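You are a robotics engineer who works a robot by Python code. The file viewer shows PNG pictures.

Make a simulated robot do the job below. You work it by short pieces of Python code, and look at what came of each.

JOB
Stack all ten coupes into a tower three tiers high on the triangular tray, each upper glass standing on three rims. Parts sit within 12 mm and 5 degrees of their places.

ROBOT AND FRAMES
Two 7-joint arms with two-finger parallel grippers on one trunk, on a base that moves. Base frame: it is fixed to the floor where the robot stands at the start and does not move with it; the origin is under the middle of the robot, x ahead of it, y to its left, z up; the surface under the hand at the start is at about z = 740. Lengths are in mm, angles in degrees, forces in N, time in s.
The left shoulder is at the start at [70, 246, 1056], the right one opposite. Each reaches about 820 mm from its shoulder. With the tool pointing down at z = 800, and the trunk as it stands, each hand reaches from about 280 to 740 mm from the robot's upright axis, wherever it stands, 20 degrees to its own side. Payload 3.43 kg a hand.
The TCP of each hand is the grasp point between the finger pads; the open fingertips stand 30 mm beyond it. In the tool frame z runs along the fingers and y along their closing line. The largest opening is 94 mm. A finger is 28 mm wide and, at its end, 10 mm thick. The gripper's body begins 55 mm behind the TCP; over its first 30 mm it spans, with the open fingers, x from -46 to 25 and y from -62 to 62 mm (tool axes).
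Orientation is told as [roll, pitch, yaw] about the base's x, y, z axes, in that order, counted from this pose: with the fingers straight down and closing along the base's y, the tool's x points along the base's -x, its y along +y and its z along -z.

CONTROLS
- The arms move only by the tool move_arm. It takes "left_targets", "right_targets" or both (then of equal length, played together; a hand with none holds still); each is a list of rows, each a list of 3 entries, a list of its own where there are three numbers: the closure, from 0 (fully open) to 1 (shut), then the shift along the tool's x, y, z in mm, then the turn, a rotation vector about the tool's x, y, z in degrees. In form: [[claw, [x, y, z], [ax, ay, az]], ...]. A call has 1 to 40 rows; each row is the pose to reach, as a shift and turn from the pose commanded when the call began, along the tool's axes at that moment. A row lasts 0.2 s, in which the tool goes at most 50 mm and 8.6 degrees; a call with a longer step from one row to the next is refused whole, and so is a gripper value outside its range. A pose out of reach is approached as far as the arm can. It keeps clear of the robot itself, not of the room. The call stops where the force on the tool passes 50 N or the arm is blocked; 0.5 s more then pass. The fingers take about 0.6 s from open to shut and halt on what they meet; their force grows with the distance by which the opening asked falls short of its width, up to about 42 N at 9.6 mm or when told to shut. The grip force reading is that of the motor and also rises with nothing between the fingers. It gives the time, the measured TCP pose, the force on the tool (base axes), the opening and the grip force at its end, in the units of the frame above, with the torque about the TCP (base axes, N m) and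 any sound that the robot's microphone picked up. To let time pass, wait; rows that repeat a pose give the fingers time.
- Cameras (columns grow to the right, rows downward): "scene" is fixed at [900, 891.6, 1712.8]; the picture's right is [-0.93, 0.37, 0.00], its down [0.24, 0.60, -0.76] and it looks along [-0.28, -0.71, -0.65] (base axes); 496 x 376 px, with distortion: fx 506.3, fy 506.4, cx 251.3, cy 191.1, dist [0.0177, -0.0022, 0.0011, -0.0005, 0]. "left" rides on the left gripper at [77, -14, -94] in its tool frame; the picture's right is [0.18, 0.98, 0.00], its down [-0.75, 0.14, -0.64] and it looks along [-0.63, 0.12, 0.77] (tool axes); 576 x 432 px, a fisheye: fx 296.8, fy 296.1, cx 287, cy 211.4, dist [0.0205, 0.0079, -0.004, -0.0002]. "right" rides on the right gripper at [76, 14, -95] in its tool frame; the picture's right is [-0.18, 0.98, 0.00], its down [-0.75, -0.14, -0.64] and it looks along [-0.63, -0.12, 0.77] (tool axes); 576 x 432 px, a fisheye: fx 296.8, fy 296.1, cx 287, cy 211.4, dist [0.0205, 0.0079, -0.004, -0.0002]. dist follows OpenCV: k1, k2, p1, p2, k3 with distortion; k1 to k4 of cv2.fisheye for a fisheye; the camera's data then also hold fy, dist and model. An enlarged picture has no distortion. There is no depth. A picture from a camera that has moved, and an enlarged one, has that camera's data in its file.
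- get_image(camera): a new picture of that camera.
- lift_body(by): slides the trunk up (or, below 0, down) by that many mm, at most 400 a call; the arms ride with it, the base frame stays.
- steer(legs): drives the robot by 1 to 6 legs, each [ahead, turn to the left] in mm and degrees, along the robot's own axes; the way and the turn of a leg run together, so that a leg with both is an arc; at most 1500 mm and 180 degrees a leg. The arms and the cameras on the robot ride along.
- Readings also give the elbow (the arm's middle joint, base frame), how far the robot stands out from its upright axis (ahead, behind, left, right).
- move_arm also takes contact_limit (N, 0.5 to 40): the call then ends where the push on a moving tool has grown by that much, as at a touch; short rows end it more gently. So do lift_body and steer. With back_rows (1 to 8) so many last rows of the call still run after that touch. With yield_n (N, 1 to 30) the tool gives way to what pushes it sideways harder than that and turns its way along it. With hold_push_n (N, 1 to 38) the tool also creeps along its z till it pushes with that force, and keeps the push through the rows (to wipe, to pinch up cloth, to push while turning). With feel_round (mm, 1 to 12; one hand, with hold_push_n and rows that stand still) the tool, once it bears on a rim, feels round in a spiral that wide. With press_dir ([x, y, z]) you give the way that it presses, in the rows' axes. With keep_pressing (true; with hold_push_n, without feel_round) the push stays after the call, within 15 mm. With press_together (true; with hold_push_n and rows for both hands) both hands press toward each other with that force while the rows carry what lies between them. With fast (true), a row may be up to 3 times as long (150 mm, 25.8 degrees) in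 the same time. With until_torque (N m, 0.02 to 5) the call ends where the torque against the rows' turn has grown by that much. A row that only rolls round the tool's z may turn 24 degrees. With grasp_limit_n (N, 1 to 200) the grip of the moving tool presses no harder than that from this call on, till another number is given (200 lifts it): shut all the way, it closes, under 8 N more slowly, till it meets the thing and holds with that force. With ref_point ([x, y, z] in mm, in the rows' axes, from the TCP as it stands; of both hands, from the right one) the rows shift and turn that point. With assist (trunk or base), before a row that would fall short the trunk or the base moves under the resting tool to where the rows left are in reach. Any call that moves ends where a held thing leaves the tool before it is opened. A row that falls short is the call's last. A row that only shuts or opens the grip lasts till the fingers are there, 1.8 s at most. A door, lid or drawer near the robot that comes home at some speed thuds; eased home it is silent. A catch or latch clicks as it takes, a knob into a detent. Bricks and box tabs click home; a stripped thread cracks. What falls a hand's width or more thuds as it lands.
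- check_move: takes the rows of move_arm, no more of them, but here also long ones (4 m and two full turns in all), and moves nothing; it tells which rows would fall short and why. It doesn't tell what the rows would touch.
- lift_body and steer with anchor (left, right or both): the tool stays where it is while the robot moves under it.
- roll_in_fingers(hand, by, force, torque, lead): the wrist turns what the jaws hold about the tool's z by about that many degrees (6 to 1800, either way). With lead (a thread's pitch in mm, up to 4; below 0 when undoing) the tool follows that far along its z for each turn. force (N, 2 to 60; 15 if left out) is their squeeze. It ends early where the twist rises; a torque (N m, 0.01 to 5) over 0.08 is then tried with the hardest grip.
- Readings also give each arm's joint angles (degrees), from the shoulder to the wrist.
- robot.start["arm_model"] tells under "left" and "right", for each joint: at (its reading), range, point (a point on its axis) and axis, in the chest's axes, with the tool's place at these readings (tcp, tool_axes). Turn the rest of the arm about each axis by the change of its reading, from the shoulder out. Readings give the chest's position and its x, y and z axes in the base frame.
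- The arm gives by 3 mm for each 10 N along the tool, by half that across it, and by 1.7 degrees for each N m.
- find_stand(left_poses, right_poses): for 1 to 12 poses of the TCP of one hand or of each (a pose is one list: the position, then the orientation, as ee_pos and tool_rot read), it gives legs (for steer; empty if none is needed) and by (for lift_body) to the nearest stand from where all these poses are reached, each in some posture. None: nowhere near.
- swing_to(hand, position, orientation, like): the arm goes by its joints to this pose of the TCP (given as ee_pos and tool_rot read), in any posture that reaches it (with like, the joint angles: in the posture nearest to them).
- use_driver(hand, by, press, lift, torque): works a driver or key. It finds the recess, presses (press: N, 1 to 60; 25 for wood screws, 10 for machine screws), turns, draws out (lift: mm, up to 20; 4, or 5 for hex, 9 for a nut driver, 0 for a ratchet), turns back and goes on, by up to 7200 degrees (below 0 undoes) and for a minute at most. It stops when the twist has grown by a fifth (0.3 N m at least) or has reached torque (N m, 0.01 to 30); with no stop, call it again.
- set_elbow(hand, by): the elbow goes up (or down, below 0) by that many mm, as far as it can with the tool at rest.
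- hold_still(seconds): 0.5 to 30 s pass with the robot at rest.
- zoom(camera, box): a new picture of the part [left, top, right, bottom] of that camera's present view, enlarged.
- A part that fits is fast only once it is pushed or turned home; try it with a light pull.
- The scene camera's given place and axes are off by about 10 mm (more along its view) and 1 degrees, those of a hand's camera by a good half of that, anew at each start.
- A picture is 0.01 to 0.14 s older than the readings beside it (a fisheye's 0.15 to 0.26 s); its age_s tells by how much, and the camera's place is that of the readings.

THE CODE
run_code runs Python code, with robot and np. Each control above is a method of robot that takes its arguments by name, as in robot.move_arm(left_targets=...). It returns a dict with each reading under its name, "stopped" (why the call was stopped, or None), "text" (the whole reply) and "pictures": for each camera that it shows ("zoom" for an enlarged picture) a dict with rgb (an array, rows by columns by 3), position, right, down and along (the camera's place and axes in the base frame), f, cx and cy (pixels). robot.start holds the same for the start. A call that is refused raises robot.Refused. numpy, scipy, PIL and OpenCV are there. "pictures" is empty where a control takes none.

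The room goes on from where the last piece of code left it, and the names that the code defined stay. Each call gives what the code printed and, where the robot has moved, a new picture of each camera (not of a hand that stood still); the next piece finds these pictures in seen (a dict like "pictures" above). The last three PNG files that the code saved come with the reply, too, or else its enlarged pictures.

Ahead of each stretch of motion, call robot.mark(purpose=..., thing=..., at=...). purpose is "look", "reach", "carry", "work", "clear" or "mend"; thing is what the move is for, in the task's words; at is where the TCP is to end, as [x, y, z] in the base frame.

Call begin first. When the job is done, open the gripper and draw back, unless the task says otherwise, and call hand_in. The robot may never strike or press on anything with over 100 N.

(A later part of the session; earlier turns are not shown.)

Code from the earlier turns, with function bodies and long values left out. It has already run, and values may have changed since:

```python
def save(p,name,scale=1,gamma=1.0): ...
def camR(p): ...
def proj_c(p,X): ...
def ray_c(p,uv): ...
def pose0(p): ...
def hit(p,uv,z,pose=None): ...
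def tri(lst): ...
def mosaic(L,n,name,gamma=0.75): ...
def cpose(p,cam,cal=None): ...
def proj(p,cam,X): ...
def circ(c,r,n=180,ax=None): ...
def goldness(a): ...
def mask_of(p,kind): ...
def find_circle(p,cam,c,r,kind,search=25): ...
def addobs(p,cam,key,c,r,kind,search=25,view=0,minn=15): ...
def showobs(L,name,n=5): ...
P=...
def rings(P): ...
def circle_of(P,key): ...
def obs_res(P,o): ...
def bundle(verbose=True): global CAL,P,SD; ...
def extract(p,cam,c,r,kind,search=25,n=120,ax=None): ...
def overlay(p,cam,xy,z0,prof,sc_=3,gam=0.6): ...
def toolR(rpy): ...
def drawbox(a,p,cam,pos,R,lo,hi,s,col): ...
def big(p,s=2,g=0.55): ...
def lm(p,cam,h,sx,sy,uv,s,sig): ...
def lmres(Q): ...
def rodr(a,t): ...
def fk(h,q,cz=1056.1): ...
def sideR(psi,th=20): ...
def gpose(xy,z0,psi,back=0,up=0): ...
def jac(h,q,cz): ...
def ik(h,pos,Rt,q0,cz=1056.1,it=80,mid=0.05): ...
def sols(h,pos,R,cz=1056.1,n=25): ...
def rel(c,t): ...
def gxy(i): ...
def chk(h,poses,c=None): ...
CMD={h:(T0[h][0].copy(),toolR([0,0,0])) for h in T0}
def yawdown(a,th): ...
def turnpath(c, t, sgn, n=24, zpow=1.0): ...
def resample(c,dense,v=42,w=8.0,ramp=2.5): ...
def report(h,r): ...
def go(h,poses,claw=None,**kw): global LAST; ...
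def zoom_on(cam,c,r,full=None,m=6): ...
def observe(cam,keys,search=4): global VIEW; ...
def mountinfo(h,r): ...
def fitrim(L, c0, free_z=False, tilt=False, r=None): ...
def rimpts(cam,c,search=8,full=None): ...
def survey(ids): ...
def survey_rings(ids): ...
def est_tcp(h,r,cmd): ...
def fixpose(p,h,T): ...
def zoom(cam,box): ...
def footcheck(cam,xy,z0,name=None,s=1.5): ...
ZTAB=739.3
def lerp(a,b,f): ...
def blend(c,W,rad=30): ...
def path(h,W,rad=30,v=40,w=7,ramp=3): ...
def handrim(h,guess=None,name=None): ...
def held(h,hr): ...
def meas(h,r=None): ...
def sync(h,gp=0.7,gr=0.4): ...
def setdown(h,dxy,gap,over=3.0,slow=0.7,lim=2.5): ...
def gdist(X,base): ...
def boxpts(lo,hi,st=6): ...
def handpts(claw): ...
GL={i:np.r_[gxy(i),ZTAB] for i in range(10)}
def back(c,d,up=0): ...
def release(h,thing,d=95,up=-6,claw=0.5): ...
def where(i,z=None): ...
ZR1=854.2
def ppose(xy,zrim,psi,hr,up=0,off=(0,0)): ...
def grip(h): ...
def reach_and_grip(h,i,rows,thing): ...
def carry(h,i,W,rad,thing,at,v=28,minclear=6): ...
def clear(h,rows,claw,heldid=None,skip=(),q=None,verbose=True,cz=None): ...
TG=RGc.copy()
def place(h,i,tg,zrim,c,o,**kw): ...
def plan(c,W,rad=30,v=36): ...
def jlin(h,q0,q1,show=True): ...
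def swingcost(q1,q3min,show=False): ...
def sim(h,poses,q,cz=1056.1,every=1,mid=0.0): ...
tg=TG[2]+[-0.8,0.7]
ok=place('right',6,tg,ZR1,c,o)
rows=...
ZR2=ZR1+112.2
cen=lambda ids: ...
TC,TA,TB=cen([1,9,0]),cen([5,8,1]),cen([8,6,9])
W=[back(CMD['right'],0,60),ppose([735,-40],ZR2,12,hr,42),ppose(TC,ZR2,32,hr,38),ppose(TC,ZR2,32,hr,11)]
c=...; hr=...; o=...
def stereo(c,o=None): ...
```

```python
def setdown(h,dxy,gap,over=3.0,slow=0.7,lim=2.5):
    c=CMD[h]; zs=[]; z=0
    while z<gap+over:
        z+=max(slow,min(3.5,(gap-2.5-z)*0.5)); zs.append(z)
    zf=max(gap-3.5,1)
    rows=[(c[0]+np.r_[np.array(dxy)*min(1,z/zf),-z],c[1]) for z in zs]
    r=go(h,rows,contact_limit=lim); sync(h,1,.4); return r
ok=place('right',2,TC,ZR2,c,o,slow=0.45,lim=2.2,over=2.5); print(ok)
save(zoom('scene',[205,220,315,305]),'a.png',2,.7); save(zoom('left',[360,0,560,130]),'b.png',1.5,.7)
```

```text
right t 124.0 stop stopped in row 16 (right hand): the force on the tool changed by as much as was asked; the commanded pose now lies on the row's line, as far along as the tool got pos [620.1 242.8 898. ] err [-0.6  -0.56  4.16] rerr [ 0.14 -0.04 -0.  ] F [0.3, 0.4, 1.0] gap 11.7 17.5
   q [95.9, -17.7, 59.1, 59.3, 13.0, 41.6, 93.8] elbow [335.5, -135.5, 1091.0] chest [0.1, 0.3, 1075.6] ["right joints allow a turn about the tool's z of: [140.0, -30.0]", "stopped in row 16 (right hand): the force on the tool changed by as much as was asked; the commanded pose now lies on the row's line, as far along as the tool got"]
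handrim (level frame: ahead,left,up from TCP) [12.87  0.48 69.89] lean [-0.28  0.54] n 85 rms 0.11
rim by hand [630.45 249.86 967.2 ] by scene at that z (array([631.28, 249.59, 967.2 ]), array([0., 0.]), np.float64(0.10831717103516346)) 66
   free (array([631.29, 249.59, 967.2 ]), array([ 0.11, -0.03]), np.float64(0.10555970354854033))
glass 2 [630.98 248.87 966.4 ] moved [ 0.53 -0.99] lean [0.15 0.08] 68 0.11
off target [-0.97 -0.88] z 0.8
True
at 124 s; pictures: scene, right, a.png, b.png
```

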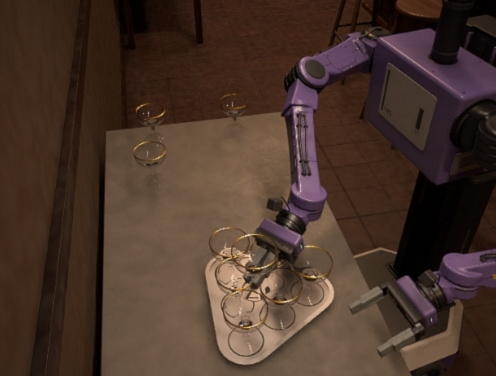

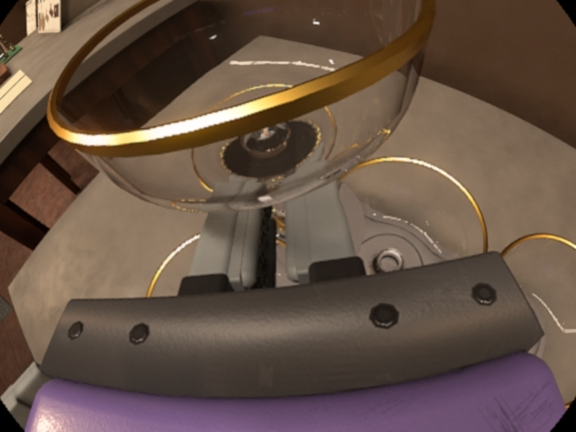

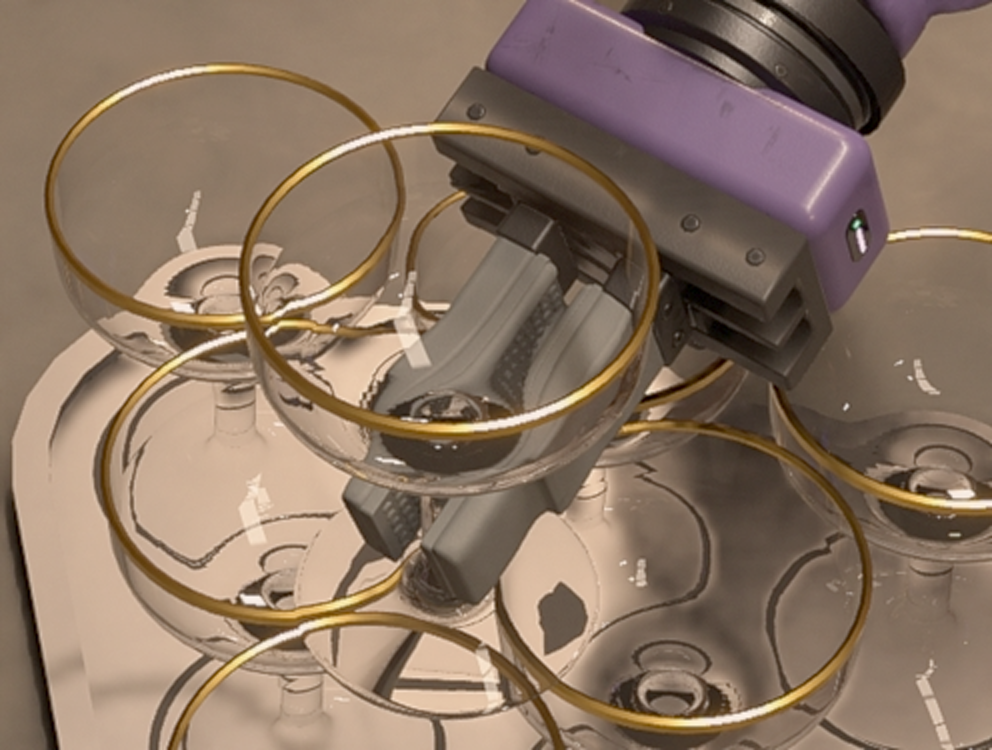

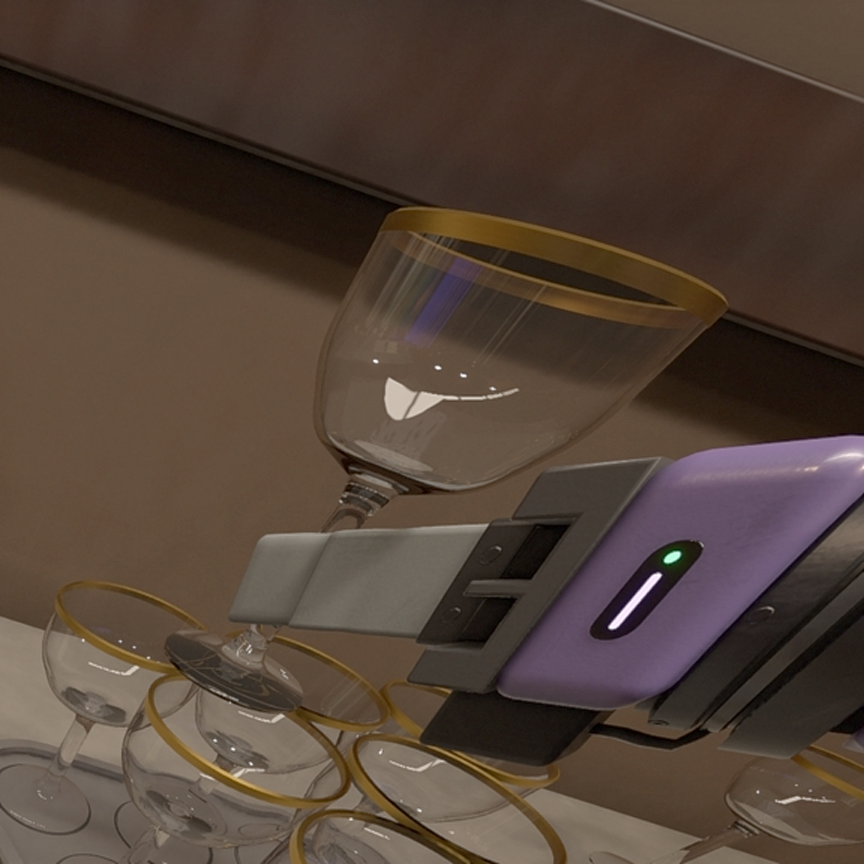

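```python
release('right','seventh coupe',92,-2)
ZR2=966.9; ZR3=ZR2+112.5; GL[2][2]=ZR2-111.2
cc=where(2); GL[2][:2]=cc[:2]
for i in (0,1,9,3): where(i)
rows=path('right',[(np.array([555,-5,925.]),sideR(18)),gpose(gxy(3),ZTAB,-6,135,-18),gpose(gxy(3),ZTAB,-9,80,-14),gpose(gxy(3),ZTAB,-9)],[70,40,25],v=42,ramp=4)
clear('right',rows,.5); print(chk('right',rows))
```

```text
right t 124.5 stop None pos [618.3 243.5 898.3] err [-1.57  0.62  1.02] rerr [0.03 0.05 0.03] F [0.3, -0.1, 0.0] gap 47.2 0.1
   q [95.9, -17.8, 59.0, 59.4, 13.0, 41.7, 93.8] elbow [335.5, -135.5, 1091.0] chest [0.2, 0.3, 1075.6] ["right joints allow a turn about the tool's z of: [140.0, -30.0]"]
right t 126.3 stop None pos [547.7 198.3 928.3] err [1.22 1.24 1.74] rerr [ 0.09 -0.04 -0.07] F [-0.1, 0.9, -0.4] gap 47.2 0.0
   q [107.8, -6.1, 60.4, 89.9, 6.4, 57.8, 97.6] elbow [347.0, -191.4, 1150.2] chest [0.1, 0.3, 1075.6] ["right joints allow a turn about the tool's z of: [150.0, -50.0]"]
glass 2 [631.26 249.65 966.9 ] moved [0.28 0.77] lean [0.22 0.16] 69 0.12
glass 0 [667.71 290.26 854.2 ] moved [-0.06 -0.14] lean [0.57 0.74] 72 0.27
glass 1 [651.52 197.68 854.2 ] moved [ 0.01 -0.02] lean [2.7  0.97] 35 0.71
glass 9 [576.68 261.19 854.2 ] moved [0.13 0.03] lean [0.03 0.14] 54 0.24
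glass 3 [ 722.54 -319.71  850.5 ] moved [ 0.02 -0.37] lean [0.08 0.15] 76 0.18
rows 20 clear [(('fing', 3), (11.9, 19)), (('body', 3), (17.0, 19)), (('fing', 2), (31.3, 0)), (('fing', 8), (47.2, 4)), (('fing', 5), (47.7, 3)), (('fing', 9), (48.6, 1)), (('body', 6), (49.5, 0)), (('neck', 3), (51.5, 19))]
   qend [ 97.  35.  36.  80. -16.  51. 124.] margin [ 53.  18.  87.  22. 137.  92.  48.] min|q6| 51.0 maxstep [ 5.  5.  3. 10.  4.  5.  3.]
every row is in reach
at 126 s; pictures: scene, right, 333_zoom.png, 335_zoom.png, 337_zoom.png
```

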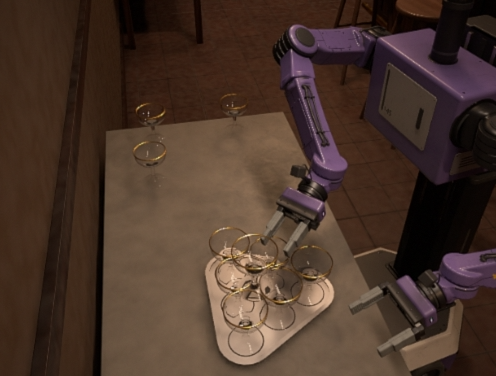

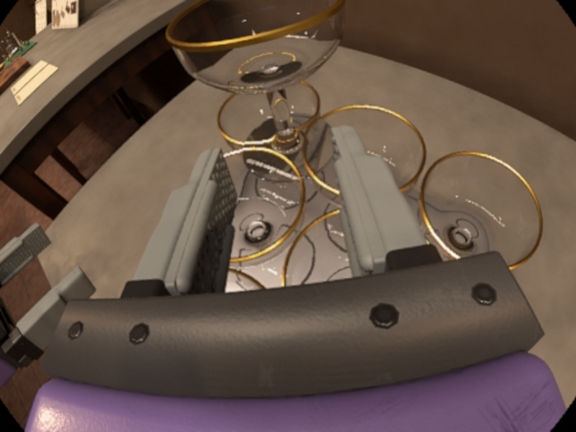

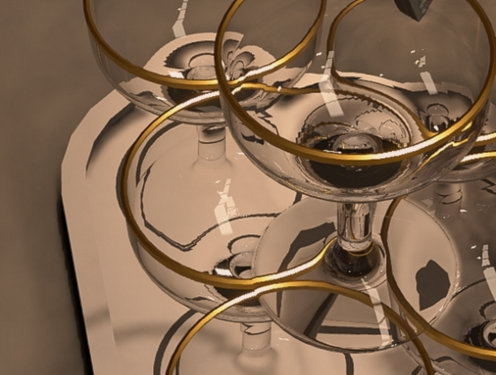

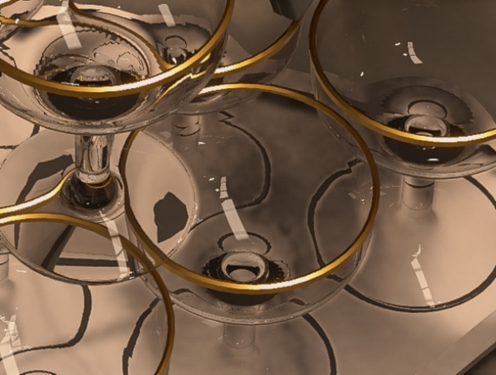

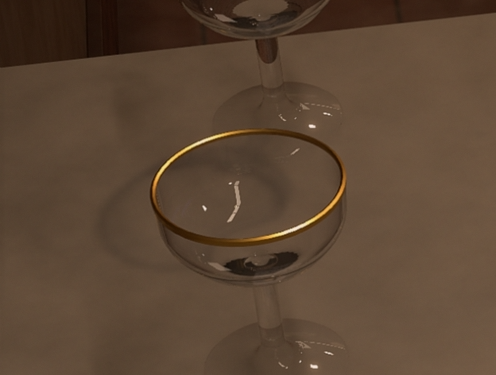

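```python
hr=reach_and_grip('right',3,rows,'eighth coupe')
tg=TA+[-0.1,-0.5]
W=[back(CMD['right'],0,55),ppose([650,-50],ZR2,12,hr,40),ppose(tg,ZR2,25,hr,34,(-3,-35)),ppose(tg,ZR2,25,hr,14,(-1,-6))]
hr,c,o=carry('right',3,W,[30,60,25],'eighth coupe onto three rims of the second tier',ppose(tg,ZR2,25,hr),v=30); print(tg)
```

```text
right t 130.7 stop None pos [ 711.8 -317.5  779.6] err [ 3.2  -0.36 -1.83] rerr [ 0.02 -0.1   0.29] F [0.9, -0.5, -0.2] gap 47.2 0.0
   q [96.3, 34.5, 36.8, 78.8, -16.8, 50.1, 124.9] elbow [318.1, -398.1, 1082.5] chest [0.1, 0.1, 1075.5] ["right joints allow a turn about the tool's z of: [120.0, -360.0]"]
handrim (level frame: ahead,left,up from TCP) [13.15  1.02 70.88] lean [ 0.08 -0.38] n 114 rms 0.12
right t 133.7 stop None pos [ 712.1 -317.6  779.7] err [ 1.71 -0.51 -0.04] rerr [-0.07 -0.08 -0.12] F [0.1, -0.4, 0.7] gap 12.1 15.3
   q [96.3, 34.4, 36.8, 78.7, -16.5, 50.3, 124.7] elbow [318.0, -396.9, 1080.9] chest [0.2, 0.1, 1075.5] ["right joints allow a turn about the tool's z of: [120.0, -360.0]"]
handrim (level frame: ahead,left,up from TCP) [12.81  0.16 70.57] lean [ 0.09 -0.35] n 114 rms 0.13
rows 23 clear [(('held', 2), (10.3, 22)), (('held', 5), (12.7, 22)), (('held', 8), (12.7, 22)), (('held', 1), (12.7, 22)), (('fing', 5), (31.4, 22)), (('fing', 1), (31.4, 22)), (('body', 8), (32.1, 22)), (('fing', 8), (33.7, 22))]
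   qend [109.  -4.  53.  87.   8.  55. 104.] margin [ 52.  19.  94.  40. 148. 106.  48.] min|q6| 50.0 maxstep [4. 3. 2. 4. 2. 1. 3.]
every row is in reach
right t 138.9 stop None pos [599.1 145.2 910. ] err [-3.36  1.95 -0.33] rerr [0.07 0.25 0.07] F [-1.3, 1.0, -1.8] gap 12.2 20.4
   q [109.3, -4.6, 53.2, 86.6, 8.0, 55.2, 104.2] elbow [345.0, -198.0, 1153.9] chest [0.4, 0.3, 1075.3] ["right joints allow a turn about the tool's z of: [150.0, -50.0]"]
handrim (level frame: ahead,left,up from TCP) [12.46  0.16 71.16] lean [-0.82  0.4 ] n 48 rms 0.18
rim by hand [611.37 150.36 980.78] by scene at that z (array([611.32, 149.61, 980.78]), array([0., 0.]), np.float64(0.18306941111424355)) 74
   free (array([611.36, 149.67, 980.78]), array([0.36, 0.34]), np.float64(0.086644130571596))
[615.  154.8]
at 139 s; pictures: scene, right, 348_zoom.png
```

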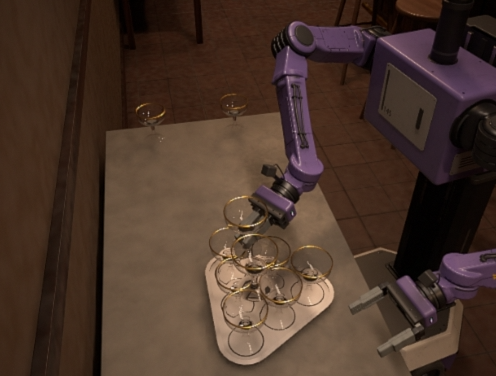

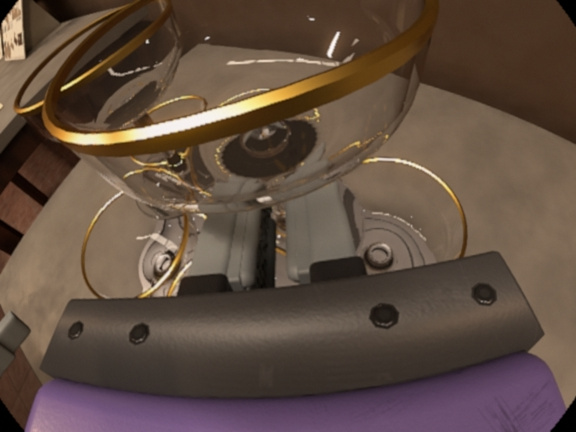

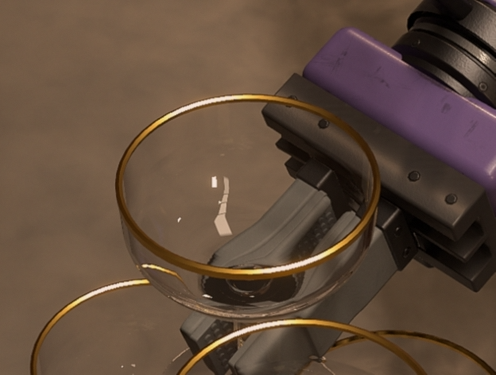

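```python
ok=place('right',3,tg,ZR2,c,o,slow=0.45,lim=2.2,over=2.5); assert ok
release('right','eighth coupe',92,-2)
cc=where(3); GL[3][:2]=cc[:2]; where(2); where(7); where(4)
for ps in (-25,-40,-55,-70):
    rows=path('right',[(np.array([520,-60,915.]),sideR(5)),gpose(gxy(7),ZTAB,ps*0.8,90,-10),gpose(gxy(7),ZTAB,ps)][:1]+[(gpose(gxy(7),ZTAB,ps,90,-8)[0]+[25,70,0],sideR(ps*0.85)),gpose(gxy(7),ZTAB,ps,66,-12),gpose(gxy(7),ZTAB,ps)],[70,40,25],v=40,ramp=4)
    print(ps); clear('right',rows,.5); print(chk('right',rows))
```

```text
right t 143.0 stop stopped in row 18 (right hand): the force on the tool changed by as much as was asked; the commanded pose now lies on the row's line, as far along as the tool got pos [603.9 150.4 895.7] err [-0.18  0.82  2.56] rerr [ 0.04 -0.08 -0.12] F [-0.1, -0.3, 0.6] gap 12.2 20.5
   q [106.9, -5.8, 52.6, 84.1, 6.3, 55.1, 104.9] elbow [348.7, -196.1, 1142.1] chest [0.1, 0.2, 1075.3] ["right joints allow a turn about the tool's z of: [150.0, -50.0]", "stopped in row 18 (right hand): the force on the tool changed by as much as was asked; the commanded pose now lies on the row's line, as far along as the tool got"]
handrim (level frame: ahead,left,up from TCP) [12.53  0.14 71.31] lean [-0.91  0.12] n 65 rms 0.15
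rim by hand [615.36 155.   966.84] by scene at that z (array([614.99, 153.58, 966.84]), array([0., 0.]), np.float64(0.4439641639016871)) 71
   free (array([615.03, 153.65, 966.84]), array([0.14, 0.42]), np.float64(0.3798252571817474))
glass 3 [615.03 153.67 966.9 ] moved [-0.34 -1.32] lean [0.14 0.43] 72 0.45
off target [ 0.02 -1.13] z -0.1
right t 144.2 stop None pos [604.9 148.3 896.6] err [ 0.92 -1.38  1.06] rerr [-0.02  0.03  0.03] F [0.6, -0.5, 0.1] gap 47.3 0.1
   q [106.9, -5.7, 52.5, 84.1, 6.2, 55.0, 105.0] elbow [350.0, -194.7, 1143.5] chest [0.2, 0.2, 1075.3] ["right joints allow a turn about the tool's z of: [150.0, -50.0]"]
right t 146.0 stop None pos [526.1 112.4 926.9] err [ 0.45 -0.78  1.79] rerr [ 0.03 -0.06  0.03] F [0.3, -0.7, -0.5] gap 47.3 0.0
   q [117.4, 1.3, 53.8, 107.9, 3.3, 68.4, 105.7] elbow [333.0, -230.2, 1195.8] chest [0.1, 0.2, 1075.3] ["right joints allow a turn about the tool's z of: [160.0, -60.0]"]
glass 3 [615.45 153.74 966.9 ] moved [0.43 0.06] lean [0.06 0.39] 78 0.49
glass 2 [631.27 249.65 966.9 ] moved [ 0.01 -0.  ] lean [0.21 0.12] 52 0.12
glass 7 [ 404.9  -489.14  850.5 ] moved [-0.02 -0.45] lean [0.12 0.11] 55 0.15
glass 4 [ 671.24 -531.64  850.5 ] moved [ 0.29 -0.69] lean [-0.1   0.44] 43 0.22
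-25
rows 22 clear [(('fing', 7), (11.9, 21)), (('body', 7), (17.0, 21)), (('fing', 3), (32.1, 0)), (('fing', 8), (45.6, 1)), (('neck', 7), (51.5, 21)), (('fing', 5), (55.3, 0))]
   qend [120.  29. -25. 129. -46. 102. 153.] margin [ 41.  25.  93.   1. 110.  38.  19.] min|q6| 69.0 maxstep [3. 3. 7. 5. 6. 8. 5.]
right hand would fall short: row 11, 12, 13, 14, 15, 16, 17, 18, 19, 20 (row 11: joint 4 at its end (1 is at the shoulder); short by 10.0 mm and 1.0 degrees; another posture of the arm reaches the last pose; with assist the robot looks for a place from which the rows are in reach)
-40
rows 21 clear [(('fing', 7), (11.9, 20)), (('body', 7), (17.0, 20)), (('fing', 3), (32.1, 0)), (('fing', 8), (45.6, 1)), (('neck', 7), (51.5, 20)), (('fing', 5), (55.3, 0))]
   qend [122.  34. -15. 130. -27. 101. 145.] margin [ 43.  25.  93.   1. 135.  39.  27.] min|q6| 69.0 maxstep [2. 4. 6. 4. 3. 7. 3.]
right hand would fall short: row 12, 13, 14, 15, 16, 17 (row 12: joint 4 at its end (1 is at the shoulder); short by 10.0 mm and 1.0 degrees; another posture of the arm reaches the last pose; with assist the robot looks for a place from which the rows are in reach)
-55
rows 21 clear [(('fing', 7), (11.9, 20)), (('body', 7), (17.0, 20)), (('fing', 3), (32.1, 0)), (('fing', 8), (45.6, 1)), (('neck', 7), (51.5, 20)), (('fing', 5), (55.3, 0))]
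   qend [121.  39.  -4. 127. -11. 106. 137.] margin [ 44.  25.  93.   4. 153.  39.  35.] min|q6| 69.0 maxstep [2. 5. 5. 4. 2. 7. 3.]
every row is in reach
-70
rows 22 clear [(('fing', 7), (11.9, 21)), (('body', 7), (17.0, 21)), (('fing', 3), (32.0, 0)), (('fing', 8), (45.6, 1)), (('neck', 7), (51.5, 21)), (('fing', 5), (55.3, 0))]
   qend [118.  41.   7. 122.   3. 112. 130.] margin [ 44.  25.  93.  11. 156.  38.  41.] min|q6| 69.0 maxstep [2. 5. 4. 4. 1. 7. 2.]
every row is in reach
at 146 s; pictures: scene, right, 361_zoom.png, 363_zoom.png, 365_zoom.png
```

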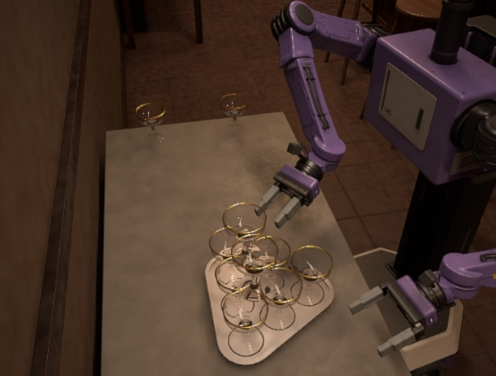

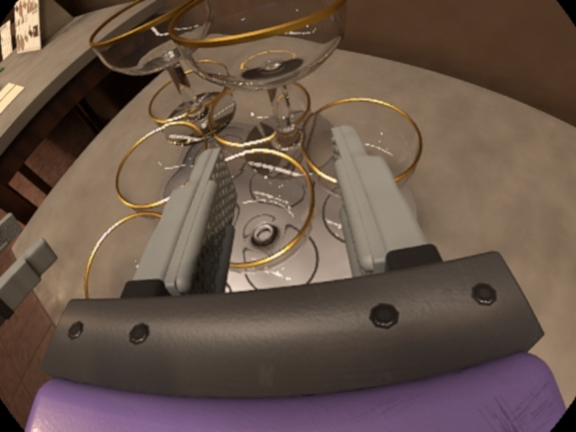

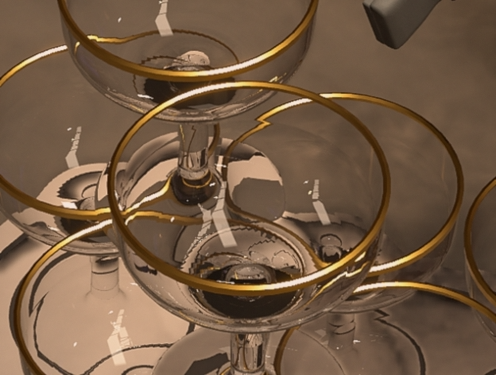

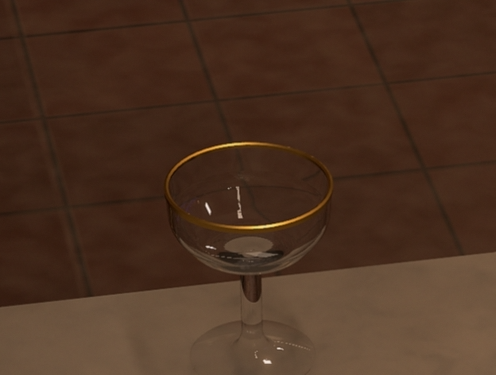

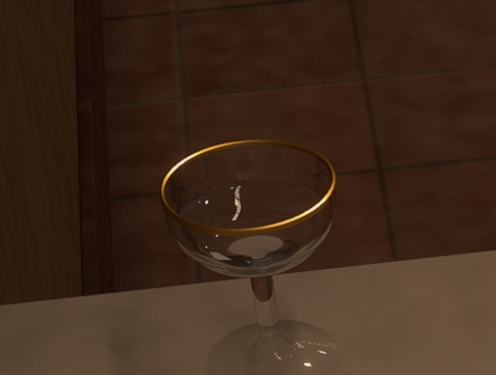

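```python
ps=-65
rows=path('right',[(np.array([515,-60,915.]),sideR(3)),(gpose(gxy(7),ZTAB,ps,90,-8)[0]+[20,70,0],sideR(ps*0.85)),gpose(gxy(7),ZTAB,ps,70,-12),gpose(gxy(7),ZTAB,ps)],[70,40,25],v=40,ramp=4)
clear('right',rows,.5); assert clear.min>10
tg=TB+[-0.6,0]
def W9(c,hr): return [back(c,0,40),ppose([520,-300],ZR1,-22,hr,70),ppose([490,-10],ZR2,16,hr,40),ppose(tg,ZR2,32,hr,36,(-62,-18)),ppose(tg,ZR2,33,hr,15,(-7,0))]
t=chk('right',rows+W9(rows[-1],hr)); print(t); assert t=='every row is in reach'
hr=reach_and_grip('right',7,rows,'ninth coupe')
hr,c,o=carry('right',7,W9(CMD['right'],hr),[24,100,80,35],'ninth coupe onto three rims of the second tier',ppose(tg,ZR2,33,hr),v=32); print(tg)
```

```text
rows 21 clear [(('fing', 7), (11.9, 20)), (('body', 7), (17.0, 20)), (('fing', 3), (32.1, 0)), (('fing', 8), (45.6, 1)), (('neck', 7), (51.5, 20)), (('fing', 5), (55.4, 0))]
   qend [119.  39.   3. 124.  -0. 109. 133.] margin [ 44.  25.  93.   8. 159.  39.  39.] min|q6| 69.0 maxstep [2. 5. 5. 4. 1. 7. 3.]
every row is in reach
right t 150.7 stop None pos [ 400.8 -476.4  782.9] err [ 1.84 -0.48  1.47] rerr [-0.29 -0.1   0.11] F [0.3, 0.0, -0.9] gap 47.3 0.0
   q [119.2, 38.4, 2.6, 123.6, 0.4, 108.5, 133.5] elbow [281.2, -425.1, 1160.2] chest [-0.8, 0.5, 1076.4] ["right joints allow a turn about the tool's z of: [80.0, -220.0]"]
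handrim (level frame: ahead,left,up from TCP) [14.39  0.37 68.84] lean [-0.39 -0.06] n 100 rms 0.18
right t 153.2 stop None pos [ 401.1 -476.7  782.7] err [ 1.02 -0.25  0.08] rerr [-0.14 -0.09  0.17] F [0.5, 0.1, -0.5] gap 11.9 17.1
   q [119.1, 38.5, 2.7, 123.5, 0.3, 108.5, 133.5] elbow [281.2, -425.1, 1160.2] chest [-0.8, 0.6, 1076.4] ["right joints allow a turn about the tool's z of: [80.0, -220.0]"]
handrim (level frame: ahead,left,up from TCP) [13.47  0.02 68.98] lean [-0.43  0.02] n 99 rms 0.16
rows 30 clear [(('held', 2), (11.9, 29)), (('held', 3), (13.3, 29)), (('held', 8), (15.3, 29)), (('held', 6), (15.3, 29)), (('held', 9), (15.3, 29)), (('fing', 6), (34.0, 29)), (('fing', 8), (34.0, 29)), (('fing', 9), (34.3, 29))]
   qend [113. -12.  55.  91.   7.  58. 106.] margin [ 37.  11.  90.   7. 154.  56.  39.] min|q6| 58.0 maxstep [5. 3. 4. 6. 2. 4. 2.]
every row is in reach
right t 159.7 stop None pos [522.4 211.8 914.3] err [0.82 1.3  1.38] rerr [-0.08  0.31 -0.32] F [-0.2, 0.3, -1.6] gap 11.9 17.1
   q [113.2, -12.9, 55.2, 90.9, 8.4, 58.1, 106.5] elbow [329.6, -157.8, 1169.6] chest [0.5, 1.3, 1077.6] ["right joints allow a turn about the tool's z of: [150.0, -20.0]"]
handrim (level frame: ahead,left,up from TCP) [13.08  0.23 68.52] lean [0.19 0.24] n 79 rms 0.12
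rim by hand [533.19 219.18 982.89] by scene at that z (array([533.22, 220.43, 982.89]), array([0., 0.]), np.float64(0.23582343559573388)) 69
   free (array([533.35, 220.56, 982.89]), array([0.59, 0.32]), np.float64(0.11532662339129567))
[539.87 217.85]
at 160 s; pictures: scene, right, 380_zoom.png
```

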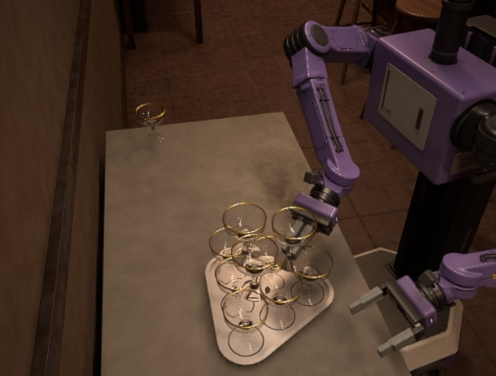

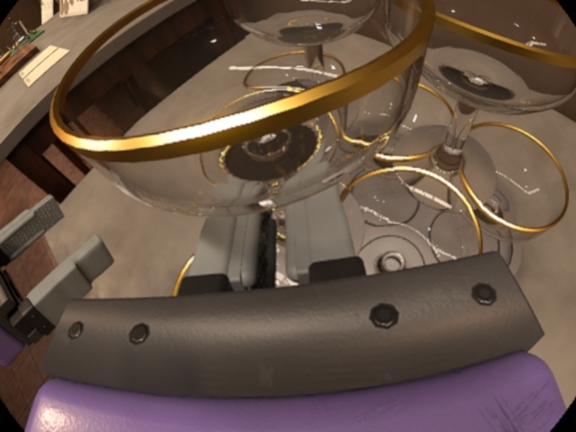

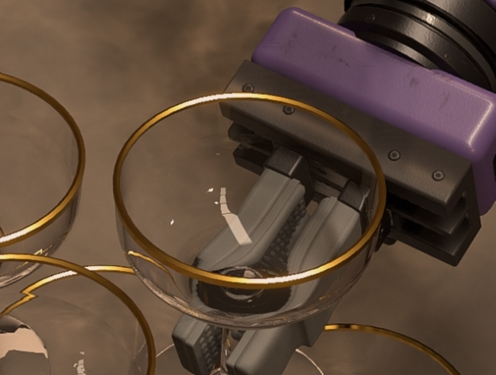

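```python
ok=place('right',7,TB+[-0.2,-0.3],ZR2,c,o,slow=0.45,lim=2.2,over=3); assert ok
release('right','ninth coupe',92,-2)
for i in (7,3,2):
    cc=where(i); GL[i][:2]=cc[:2]
where(6); where(4)
rows=path('right',[(np.array([470,10,925.]),sideR(20)),(np.array([535,-300,830.]),sideR(-14)),gpose(gxy(4),ZTAB,-34,100,-16),gpose(gxy(4),ZTAB,-35)],[70,100,30],v=44,ramp=4)
clear('right',rows,.5); print(chk('right',rows))
```

```text
right t 163.0 stop stopped in row 14 (right hand): the force on the tool changed by as much as was asked; the commanded pose now lies on the row's line, as far along as the tool got pos [527.9 208.5 899.8] err [-1.08 -0.53  5.14] rerr [-0.05 -0.05 -0.17] F [-0.1, 0.4, 0.9] gap 11.9 17.4
   q [110.9, -12.9, 53.8, 89.6, 5.7, 57.9, 107.8] elbow [334.5, -157.7, 1162.0] chest [0.2, 1.1, 1077.5] ["right joints allow a turn about the tool's z of: [150.0, -30.0]", "stopped in row 14 (right hand): the force on the tool changed by as much as was asked; the commanded pose now lies on the row's line, as far along as the tool got"]
handrim (level frame: ahead,left,up from TCP) [13.1   0.25 68.51] lean [0.31 0.22] n 78 rms 0.18
rim by hand [539.09 215.77 968.5 ] by scene at that z (array([539.75, 216.35, 968.5 ]), array([0., 0.]), np.float64(0.160955524084321)) 69
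   free (array([539.81, 216.42, 968.5 ]), array([0.3 , 0.17]), np.float64(0.12268006604438433))
glass 7 [538.98 214.91 966.9 ] moved [-0.11 -0.86] lean [0.43 0.45] 68 0.21
off target [-1.29 -2.65] z 1.6
right t 164.0 stop None pos [526.9 208.  899.8] err [-1.22 -0.44 -0.2 ] rerr [-0.05 -0.02  0.  ] F [-0.3, -0.4, -0.2] gap 46.8 0.0
   q [111.0, -12.8, 53.8, 89.8, 5.8, 58.0, 107.7] elbow [336.8, -158.5, 1158.2] chest [0.3, 1.1, 1077.5] ["right joints allow a turn about the tool's z of: [150.0, -30.0]"]
right t 165.9 stop None pos [453.  161.2 930.8] err [-2.5  -0.42  1.19] rerr [ 0.11 -0.15 -0.01] F [0.6, 0.3, -0.4] gap 46.8 0.1
   q [121.4, -5.8, 56.9, 112.7, 3.5, 70.7, 108.4] elbow [322.4, -193.9, 1212.7] chest [0.3, 1.2, 1077.5] ["right joints allow a turn about the tool's z of: [160.0, -40.0]"]
glass 7 [538.4  214.78 966.9 ] moved [-0.58 -0.12] lean [0.04 0.2 ] 73 0.1
glass 3 [615.45 153.75 966.9 ] moved [-0.    0.01] lean [0.03 0.42] 79 0.48
glass 2 [631.31 249.7  966.9 ] moved [0.05 0.05] lean [0.18 0.24] 57 0.13
glass 6 [486.01 227.55 854.2 ] moved [ 0.05 -0.09] lean [-0.02  0.09] 59 0.23
glass 4 [ 671.4  -531.75  850.5 ] moved [ 0.45 -0.79] lean [-0.02  0.35] 42 0.2
rows 22 clear [(('fing', 4), (11.9, 21)), (('body', 4), (17.0, 21)), (('fing', 7), (30.9, 0)), (('neck', 4), (51.5, 21)), (('fing', 6), (51.6, 1)), (('fing', 8), (57.3, 0))]
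   qend [104.  39.  16.  76.  -2.  54. 134.] margin [ 42.  18.  90.  10. 144.  77.  38.] min|q6| 54.0 maxstep [5. 4. 5. 9. 4. 6. 2.]
every row is in reach
at 166 s; pictures: scene, right, 395_zoom.png, 397_zoom.png, 399_zoom.png
```

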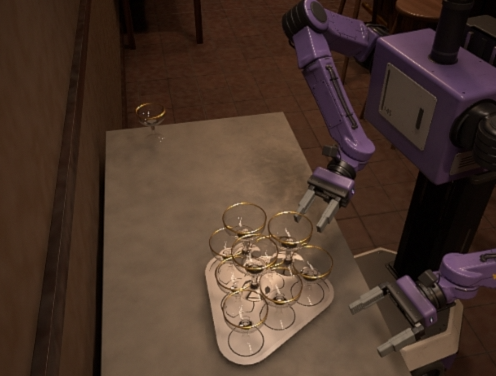

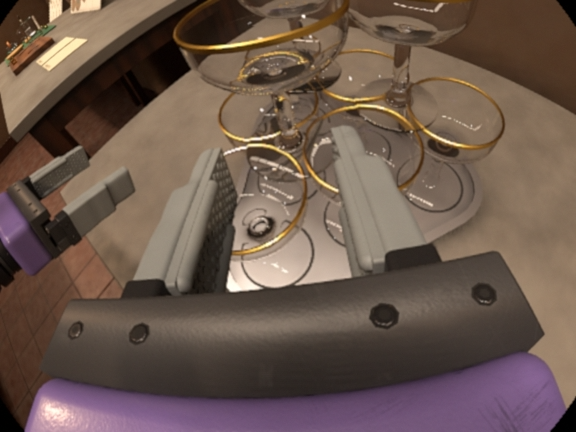

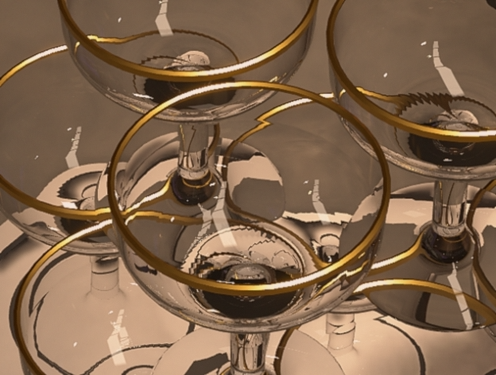

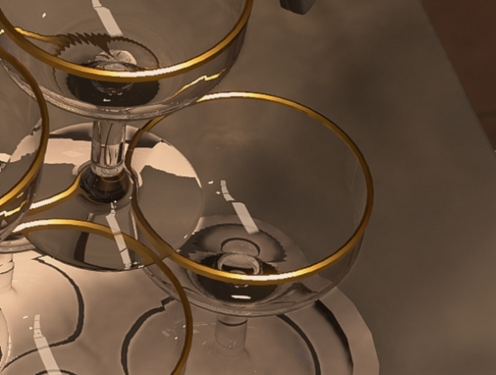

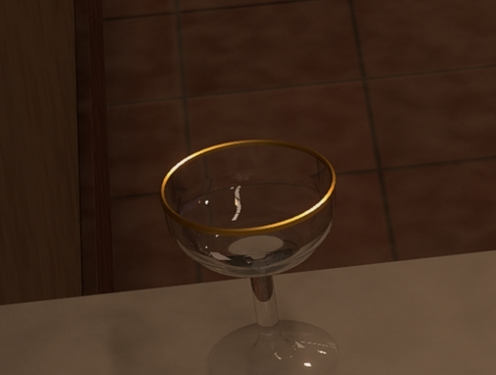

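```python
TT=(cen([7,3,2])+P['tray'][:2])/2; ZR3=ZR2+113
def W10(c,hr): return [back(c,0,60),ppose([630,-120],ZR3,8,hr,20),ppose(TT,ZR3,24,hr,42,(0,-130)),ppose(TT,ZR3,30,hr,40),ppose(TT,ZR3,30,hr,11)]
t=chk('right',rows+W10(rows[-1],hr)+[ppose(TT,ZR3,30,hr),back(ppose(TT,ZR3,30,hr),100)]); print(t,TT); assert t=='every row is in reach'
hr=reach_and_grip('right',4,rows,'tenth coupe')
hr,c,o=carry('right',4,W10(CMD['right'],hr),[30,80,60,25],'tenth coupe to the top of the tower',ppose(TT,ZR3,30,hr),v=32)
```

```text
every row is in reach [595.64 206.16]
right t 170.8 stop None pos [ 661.7 -523.2  776.4] err [ 2.3  -0.33 -5.03] rerr [0. 0. 0.] F [0.9, -1.0, 0.2] gap 46.8 0.0
   q [103.2, 38.1, 16.4, 74.6, -1.9, 53.4, 134.6] elbow [303.7, -420.2, 1106.1] chest [0.2, 0.9, 1077.6] ["right joints allow a turn about the tool's z of: [70.0, -360.0]"]
handrim (level frame: ahead,left,up from TCP) [13.16 -1.04 72.56] lean [ 0.05 -0.39] n 103 rms 0.11
right t 173.2 stop None pos [ 661.8 -521.8  778.7] err [0.68 1.23 0.24] rerr [-0.03  0.02  0.18] F [-0.6, 0.9, 0.8] gap 11.7 17.2
   q [103.3, 38.1, 16.5, 74.7, -1.7, 53.4, 134.4] elbow [303.7, -420.2, 1106.1] chest [0.2, 0.9, 1077.6] ["right joints allow a turn about the tool's z of: [70.0, -360.0]"]
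handrim (level frame: ahead,left,up from TCP) [13.62  0.37 72.51] lean [-0.04 -0.49] n 100 rms 0.09
rows 31 clear [(('held', 3), (8.1, 30)), (('held', 7), (8.1, 30)), (('held', 2), (8.1, 30)), (('fing', 3), (26.8, 30)), (('fing', 2), (26.8, 30)), (('body', 7), (27.5, 30)), (('fing', 7), (29.6, 30)), (('body', 3), (45.5, 30))]
   qend [131. -15.  50.  84.  33.  39. 109.] margin [ 26.   8.  96.  27. 127. 107.  38.] min|q6| 38.0 maxstep [5. 4. 3. 5. 3. 2. 3.]
every row is in reach
right t 180.0 stop None pos [ 584.   196.5 1018.5] err [-0.03 -2.54  0.11] rerr [0.36 0.2  0.13] F [0.1, 1.2, -1.7] gap 11.7 16.6
   q [129.2, -12.8, 51.7, 83.9, 31.6, 40.3, 106.8] elbow [294.2, -158.3, 1235.8] chest [0.5, 1.2, 1077.9] ["right joints allow a turn about the tool's z of: [160.0, -10.0]"]
handrim (level frame: ahead,left,up from TCP) [13.27  0.08 72.8 ] lean [-0.1  -0.16] n 59 rms 0.13
rim by hand [ 595.83  203.36 1091.83] by scene at that z (array([ 596.47,  204.23, 1091.83]), array([0., 0.]), np.float64(0.1305189294496162)) 78
   free (array([ 596.5 ,  204.21, 1091.83]), array([ 0.21, -0.14]), np.float64(0.11840780322066098))
at 180 s; pictures: scene, right, 411_zoom.png
```

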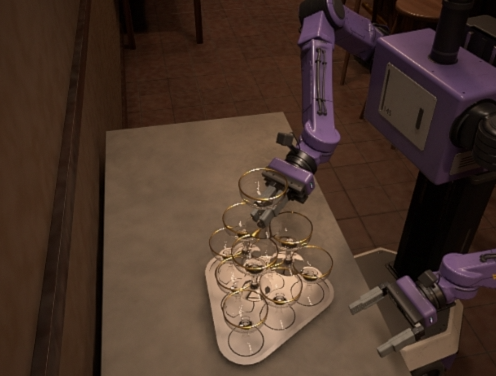

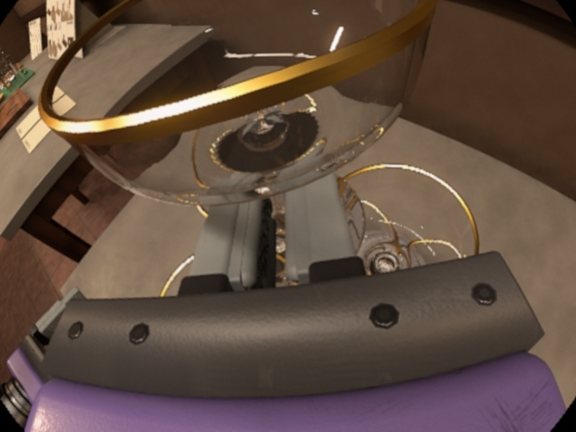

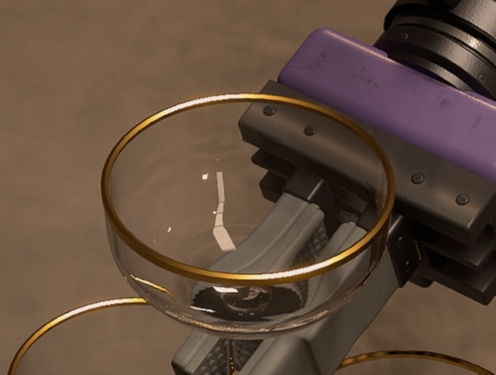

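```python
ok=place('right',4,TT,ZR3+0.5,c,o,slow=0.4,lim=2.0,over=3); print(ok)
for i in (7,3,2): where(i)
```

```text
right t 184.0 stop stopped in row 18 (right hand): the force on the tool changed by as much as was asked; the commanded pose now lies on the row's line, as far along as the tool got pos [ 584.   200.5 1007.7] err [0.5  0.82 3.47] rerr [ 0.14 -0.03  0.11] F [0.9, 0.6, 0.2] gap 11.7 16.7
   q [127.6, -13.7, 51.4, 83.3, 29.7, 41.2, 107.6] elbow [299.2, -154.9, 1228.0] chest [0.2, 1.1, 1077.9] ["right joints allow a turn about the tool's z of: [160.0, -10.0]", "stopped in row 18 (right hand): the force on the tool changed by as much as was asked; the commanded pose now lies on the row's line, as far along as the tool got"]
handrim (level frame: ahead,left,up from TCP) [13.27  0.19 72.74] lean [-0.05 -0.13] n 66 rms 0.12
rim by hand [ 595.29  207.15 1080.46] by scene at that z (array([ 595.86,  207.11, 1080.46]), array([0., 0.]), np.float64(0.10193715722338656)) 66
   free (array([ 595.87,  207.11, 1080.46]), array([ 0.04, -0.06]), np.float64(0.10127154964708275))
glass 4 [ 595.83  207.1  1080.4 ] moved [ 0.54 -0.05] lean [ 0.05 -0.02] 69 0.09
off target [0.19 0.93] z 0.1
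True
glass 7 [538.44 214.84 966.9 ] moved [0.04 0.06] lean [ 0.27 -0.02] 51 0.12
glass 3 [615.42 153.82 966.9 ] moved [-0.04  0.07] lean [-0.83  0.74] 33 0.16
glass 2 [631.29 249.66 966.9 ] moved [-0.02 -0.04] lean [0.56 0.6 ] 45 0.28
at 184 s; pictures: scene, right, 420_zoom.png, 422_zoom.png, 424_zoom.png
```

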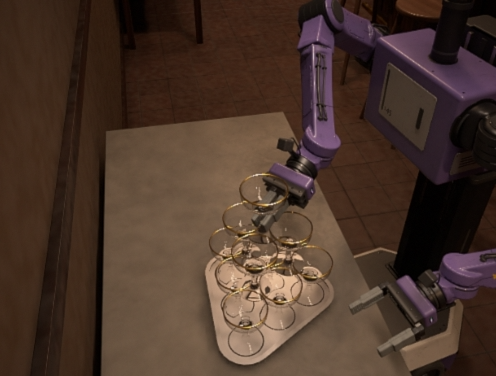

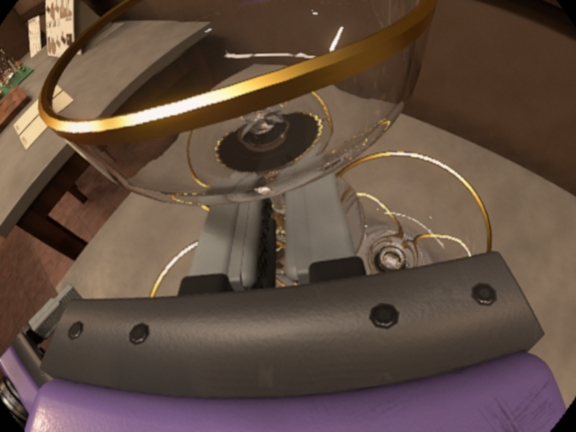

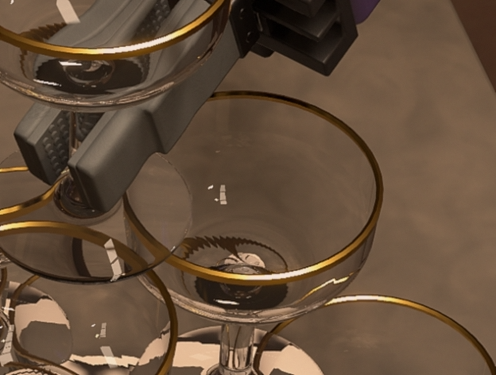

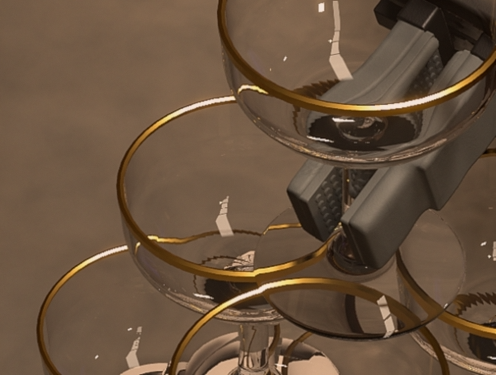

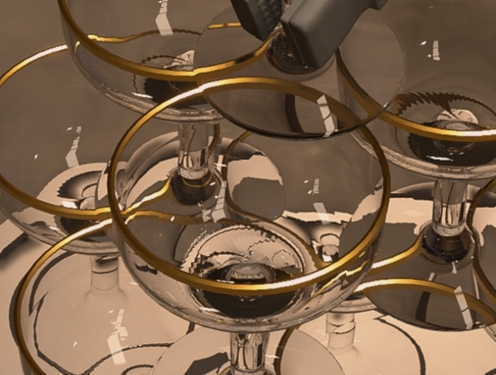

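```python
rows=path('right',[back(CMD['right'],115,0),(np.array([440,50,1050.]),sideR(30))],30,v=28,ramp=4)
clear('right',rows,.5); t=chk('right',rows); print(t); assert t=='every row is in reach' and clear.min>7
robot.mark(purpose='clear',thing='tenth coupe and the finished tower',at=rows[-1][0].tolist())
r=go('right',[CMD['right']]*2,[0.78,0.5]); assert r['right_finger_gap']>35
n=len(rows); r=go('right',rows,[0.5]*(n-5)+[0.0]*5); sync('right')
Rg=rings(P); nom={5:Rg[0],8:Rg[1],6:Rg[2],1:Rg[3],9:Rg[4],0:Rg[5],2:Rg[[3,4,5]].mean(0),3:Rg[[0,1,3]].mean(0),7:Rg[[1,2,4]].mean(0),4:Rg.mean(0)}
for i in nom:
    cc=where(i)
    if cc is not None: print('     off place',round(float(np.linalg.norm(cc[:2]-nom[i])),1))
save(zoom('scene',[140,160,410,370]),'a.png',2.4,.7); save(zoom('left',[350,0,576,200]),'b.png',1.7,.7)
```

```text
rows 12 clear [(('fing', 4), (10.8, 0)), (('fing', 3), (17.2, 0)), (('fing', 2), (17.4, 0)), (('body', 7), (18.0, 0)), (('fing', 7), (18.5, 0)), (('body', 4), (20.7, 0)), (('body', 3), (43.1, 0)), (('neck', 4), (54.5, 0))]
   qend [152.  14.  53. 134.  21.  55. 115.] margin [ 18.  10.  91.  10. 134. 109.  57.] min|q6| 42.0 maxstep [4. 4. 1. 6. 2. 2. 1.]
every row is in reach
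right t 184.7 stop None pos [ 584.1  200.8 1007.3] err [ 0.3   0.15 -0.41] rerr [ 0.09 -0.03  0.06] F [-0.2, -0.8, 0.4] gap 46.9 0.0
   q [127.6, -13.7, 51.3, 83.2, 29.8, 41.2, 107.5] elbow [299.2, -154.9, 1228.0] chest [0.3, 1.1, 1077.9] ["right joints allow a turn about the tool's z of: [160.0, -10.0]"]
right t 187.5 stop None pos [ 440.3   50.4 1050.1] err [0.3 0.4 0.1] rerr [-0.01  0.22 -0.12] F [0.6, 0.2, 0.5] gap 93.8 0.1
   q [152.0, 14.1, 53.5, 133.9, 20.6, 55.3, 114.7] elbow [217.3, -293.0, 1323.4] chest [-0.9, -0.1, 1077.8] ["right joints allow a turn about the tool's z of: [190.0, -310.0]"]
glass 5 [634.88 103.58 854.2 ] moved [-0.    0.12] lean [1.28 0.89] 45 0.43
     off place 1.8
glass 8 not seen 8
glass 6 [486.   227.55 854.2 ] moved [ 0.04 -0.08] lean [-0.14  0.14] 59 0.27
     off place 2.3
glass 1 [651.53 197.73 854.2 ] moved [0.01 0.03] lean [1.9  1.08] 34 0.44
     off place 1.2
glass 9 [576.56 261.1  854.2 ] moved [ 0.01 -0.06] lean [0.03 1.39] 47 0.43
     off place 2.7
glass 0 [667.73 290.33 854.2 ] moved [-0.04 -0.07] lean [0.52 0.78] 76 0.27
     off place 1.1
glass 2 [631.29 249.67 966.9 ] moved [-0.02 -0.03] lean [0.72 0.71] 50 0.3
     off place 1.0
glass 3 [615.42 153.74 966.9 ] moved [-0.03 -0.  ] lean [-1.55  0.87] 31 0.22
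     off place 0.3
glass 7 [538.43 214.74 966.9 ] moved [ 0.03 -0.05] lean [0.14 0.22] 56 0.22
     off place 3.3
glass 4 [ 595.76  207.63 1080.4 ] moved [-0.07  0.53] lean [-0.06  0.1 ] 72 0.12
     off place 1.5
at 188 s; pictures: scene, right, a.png, b.png
```

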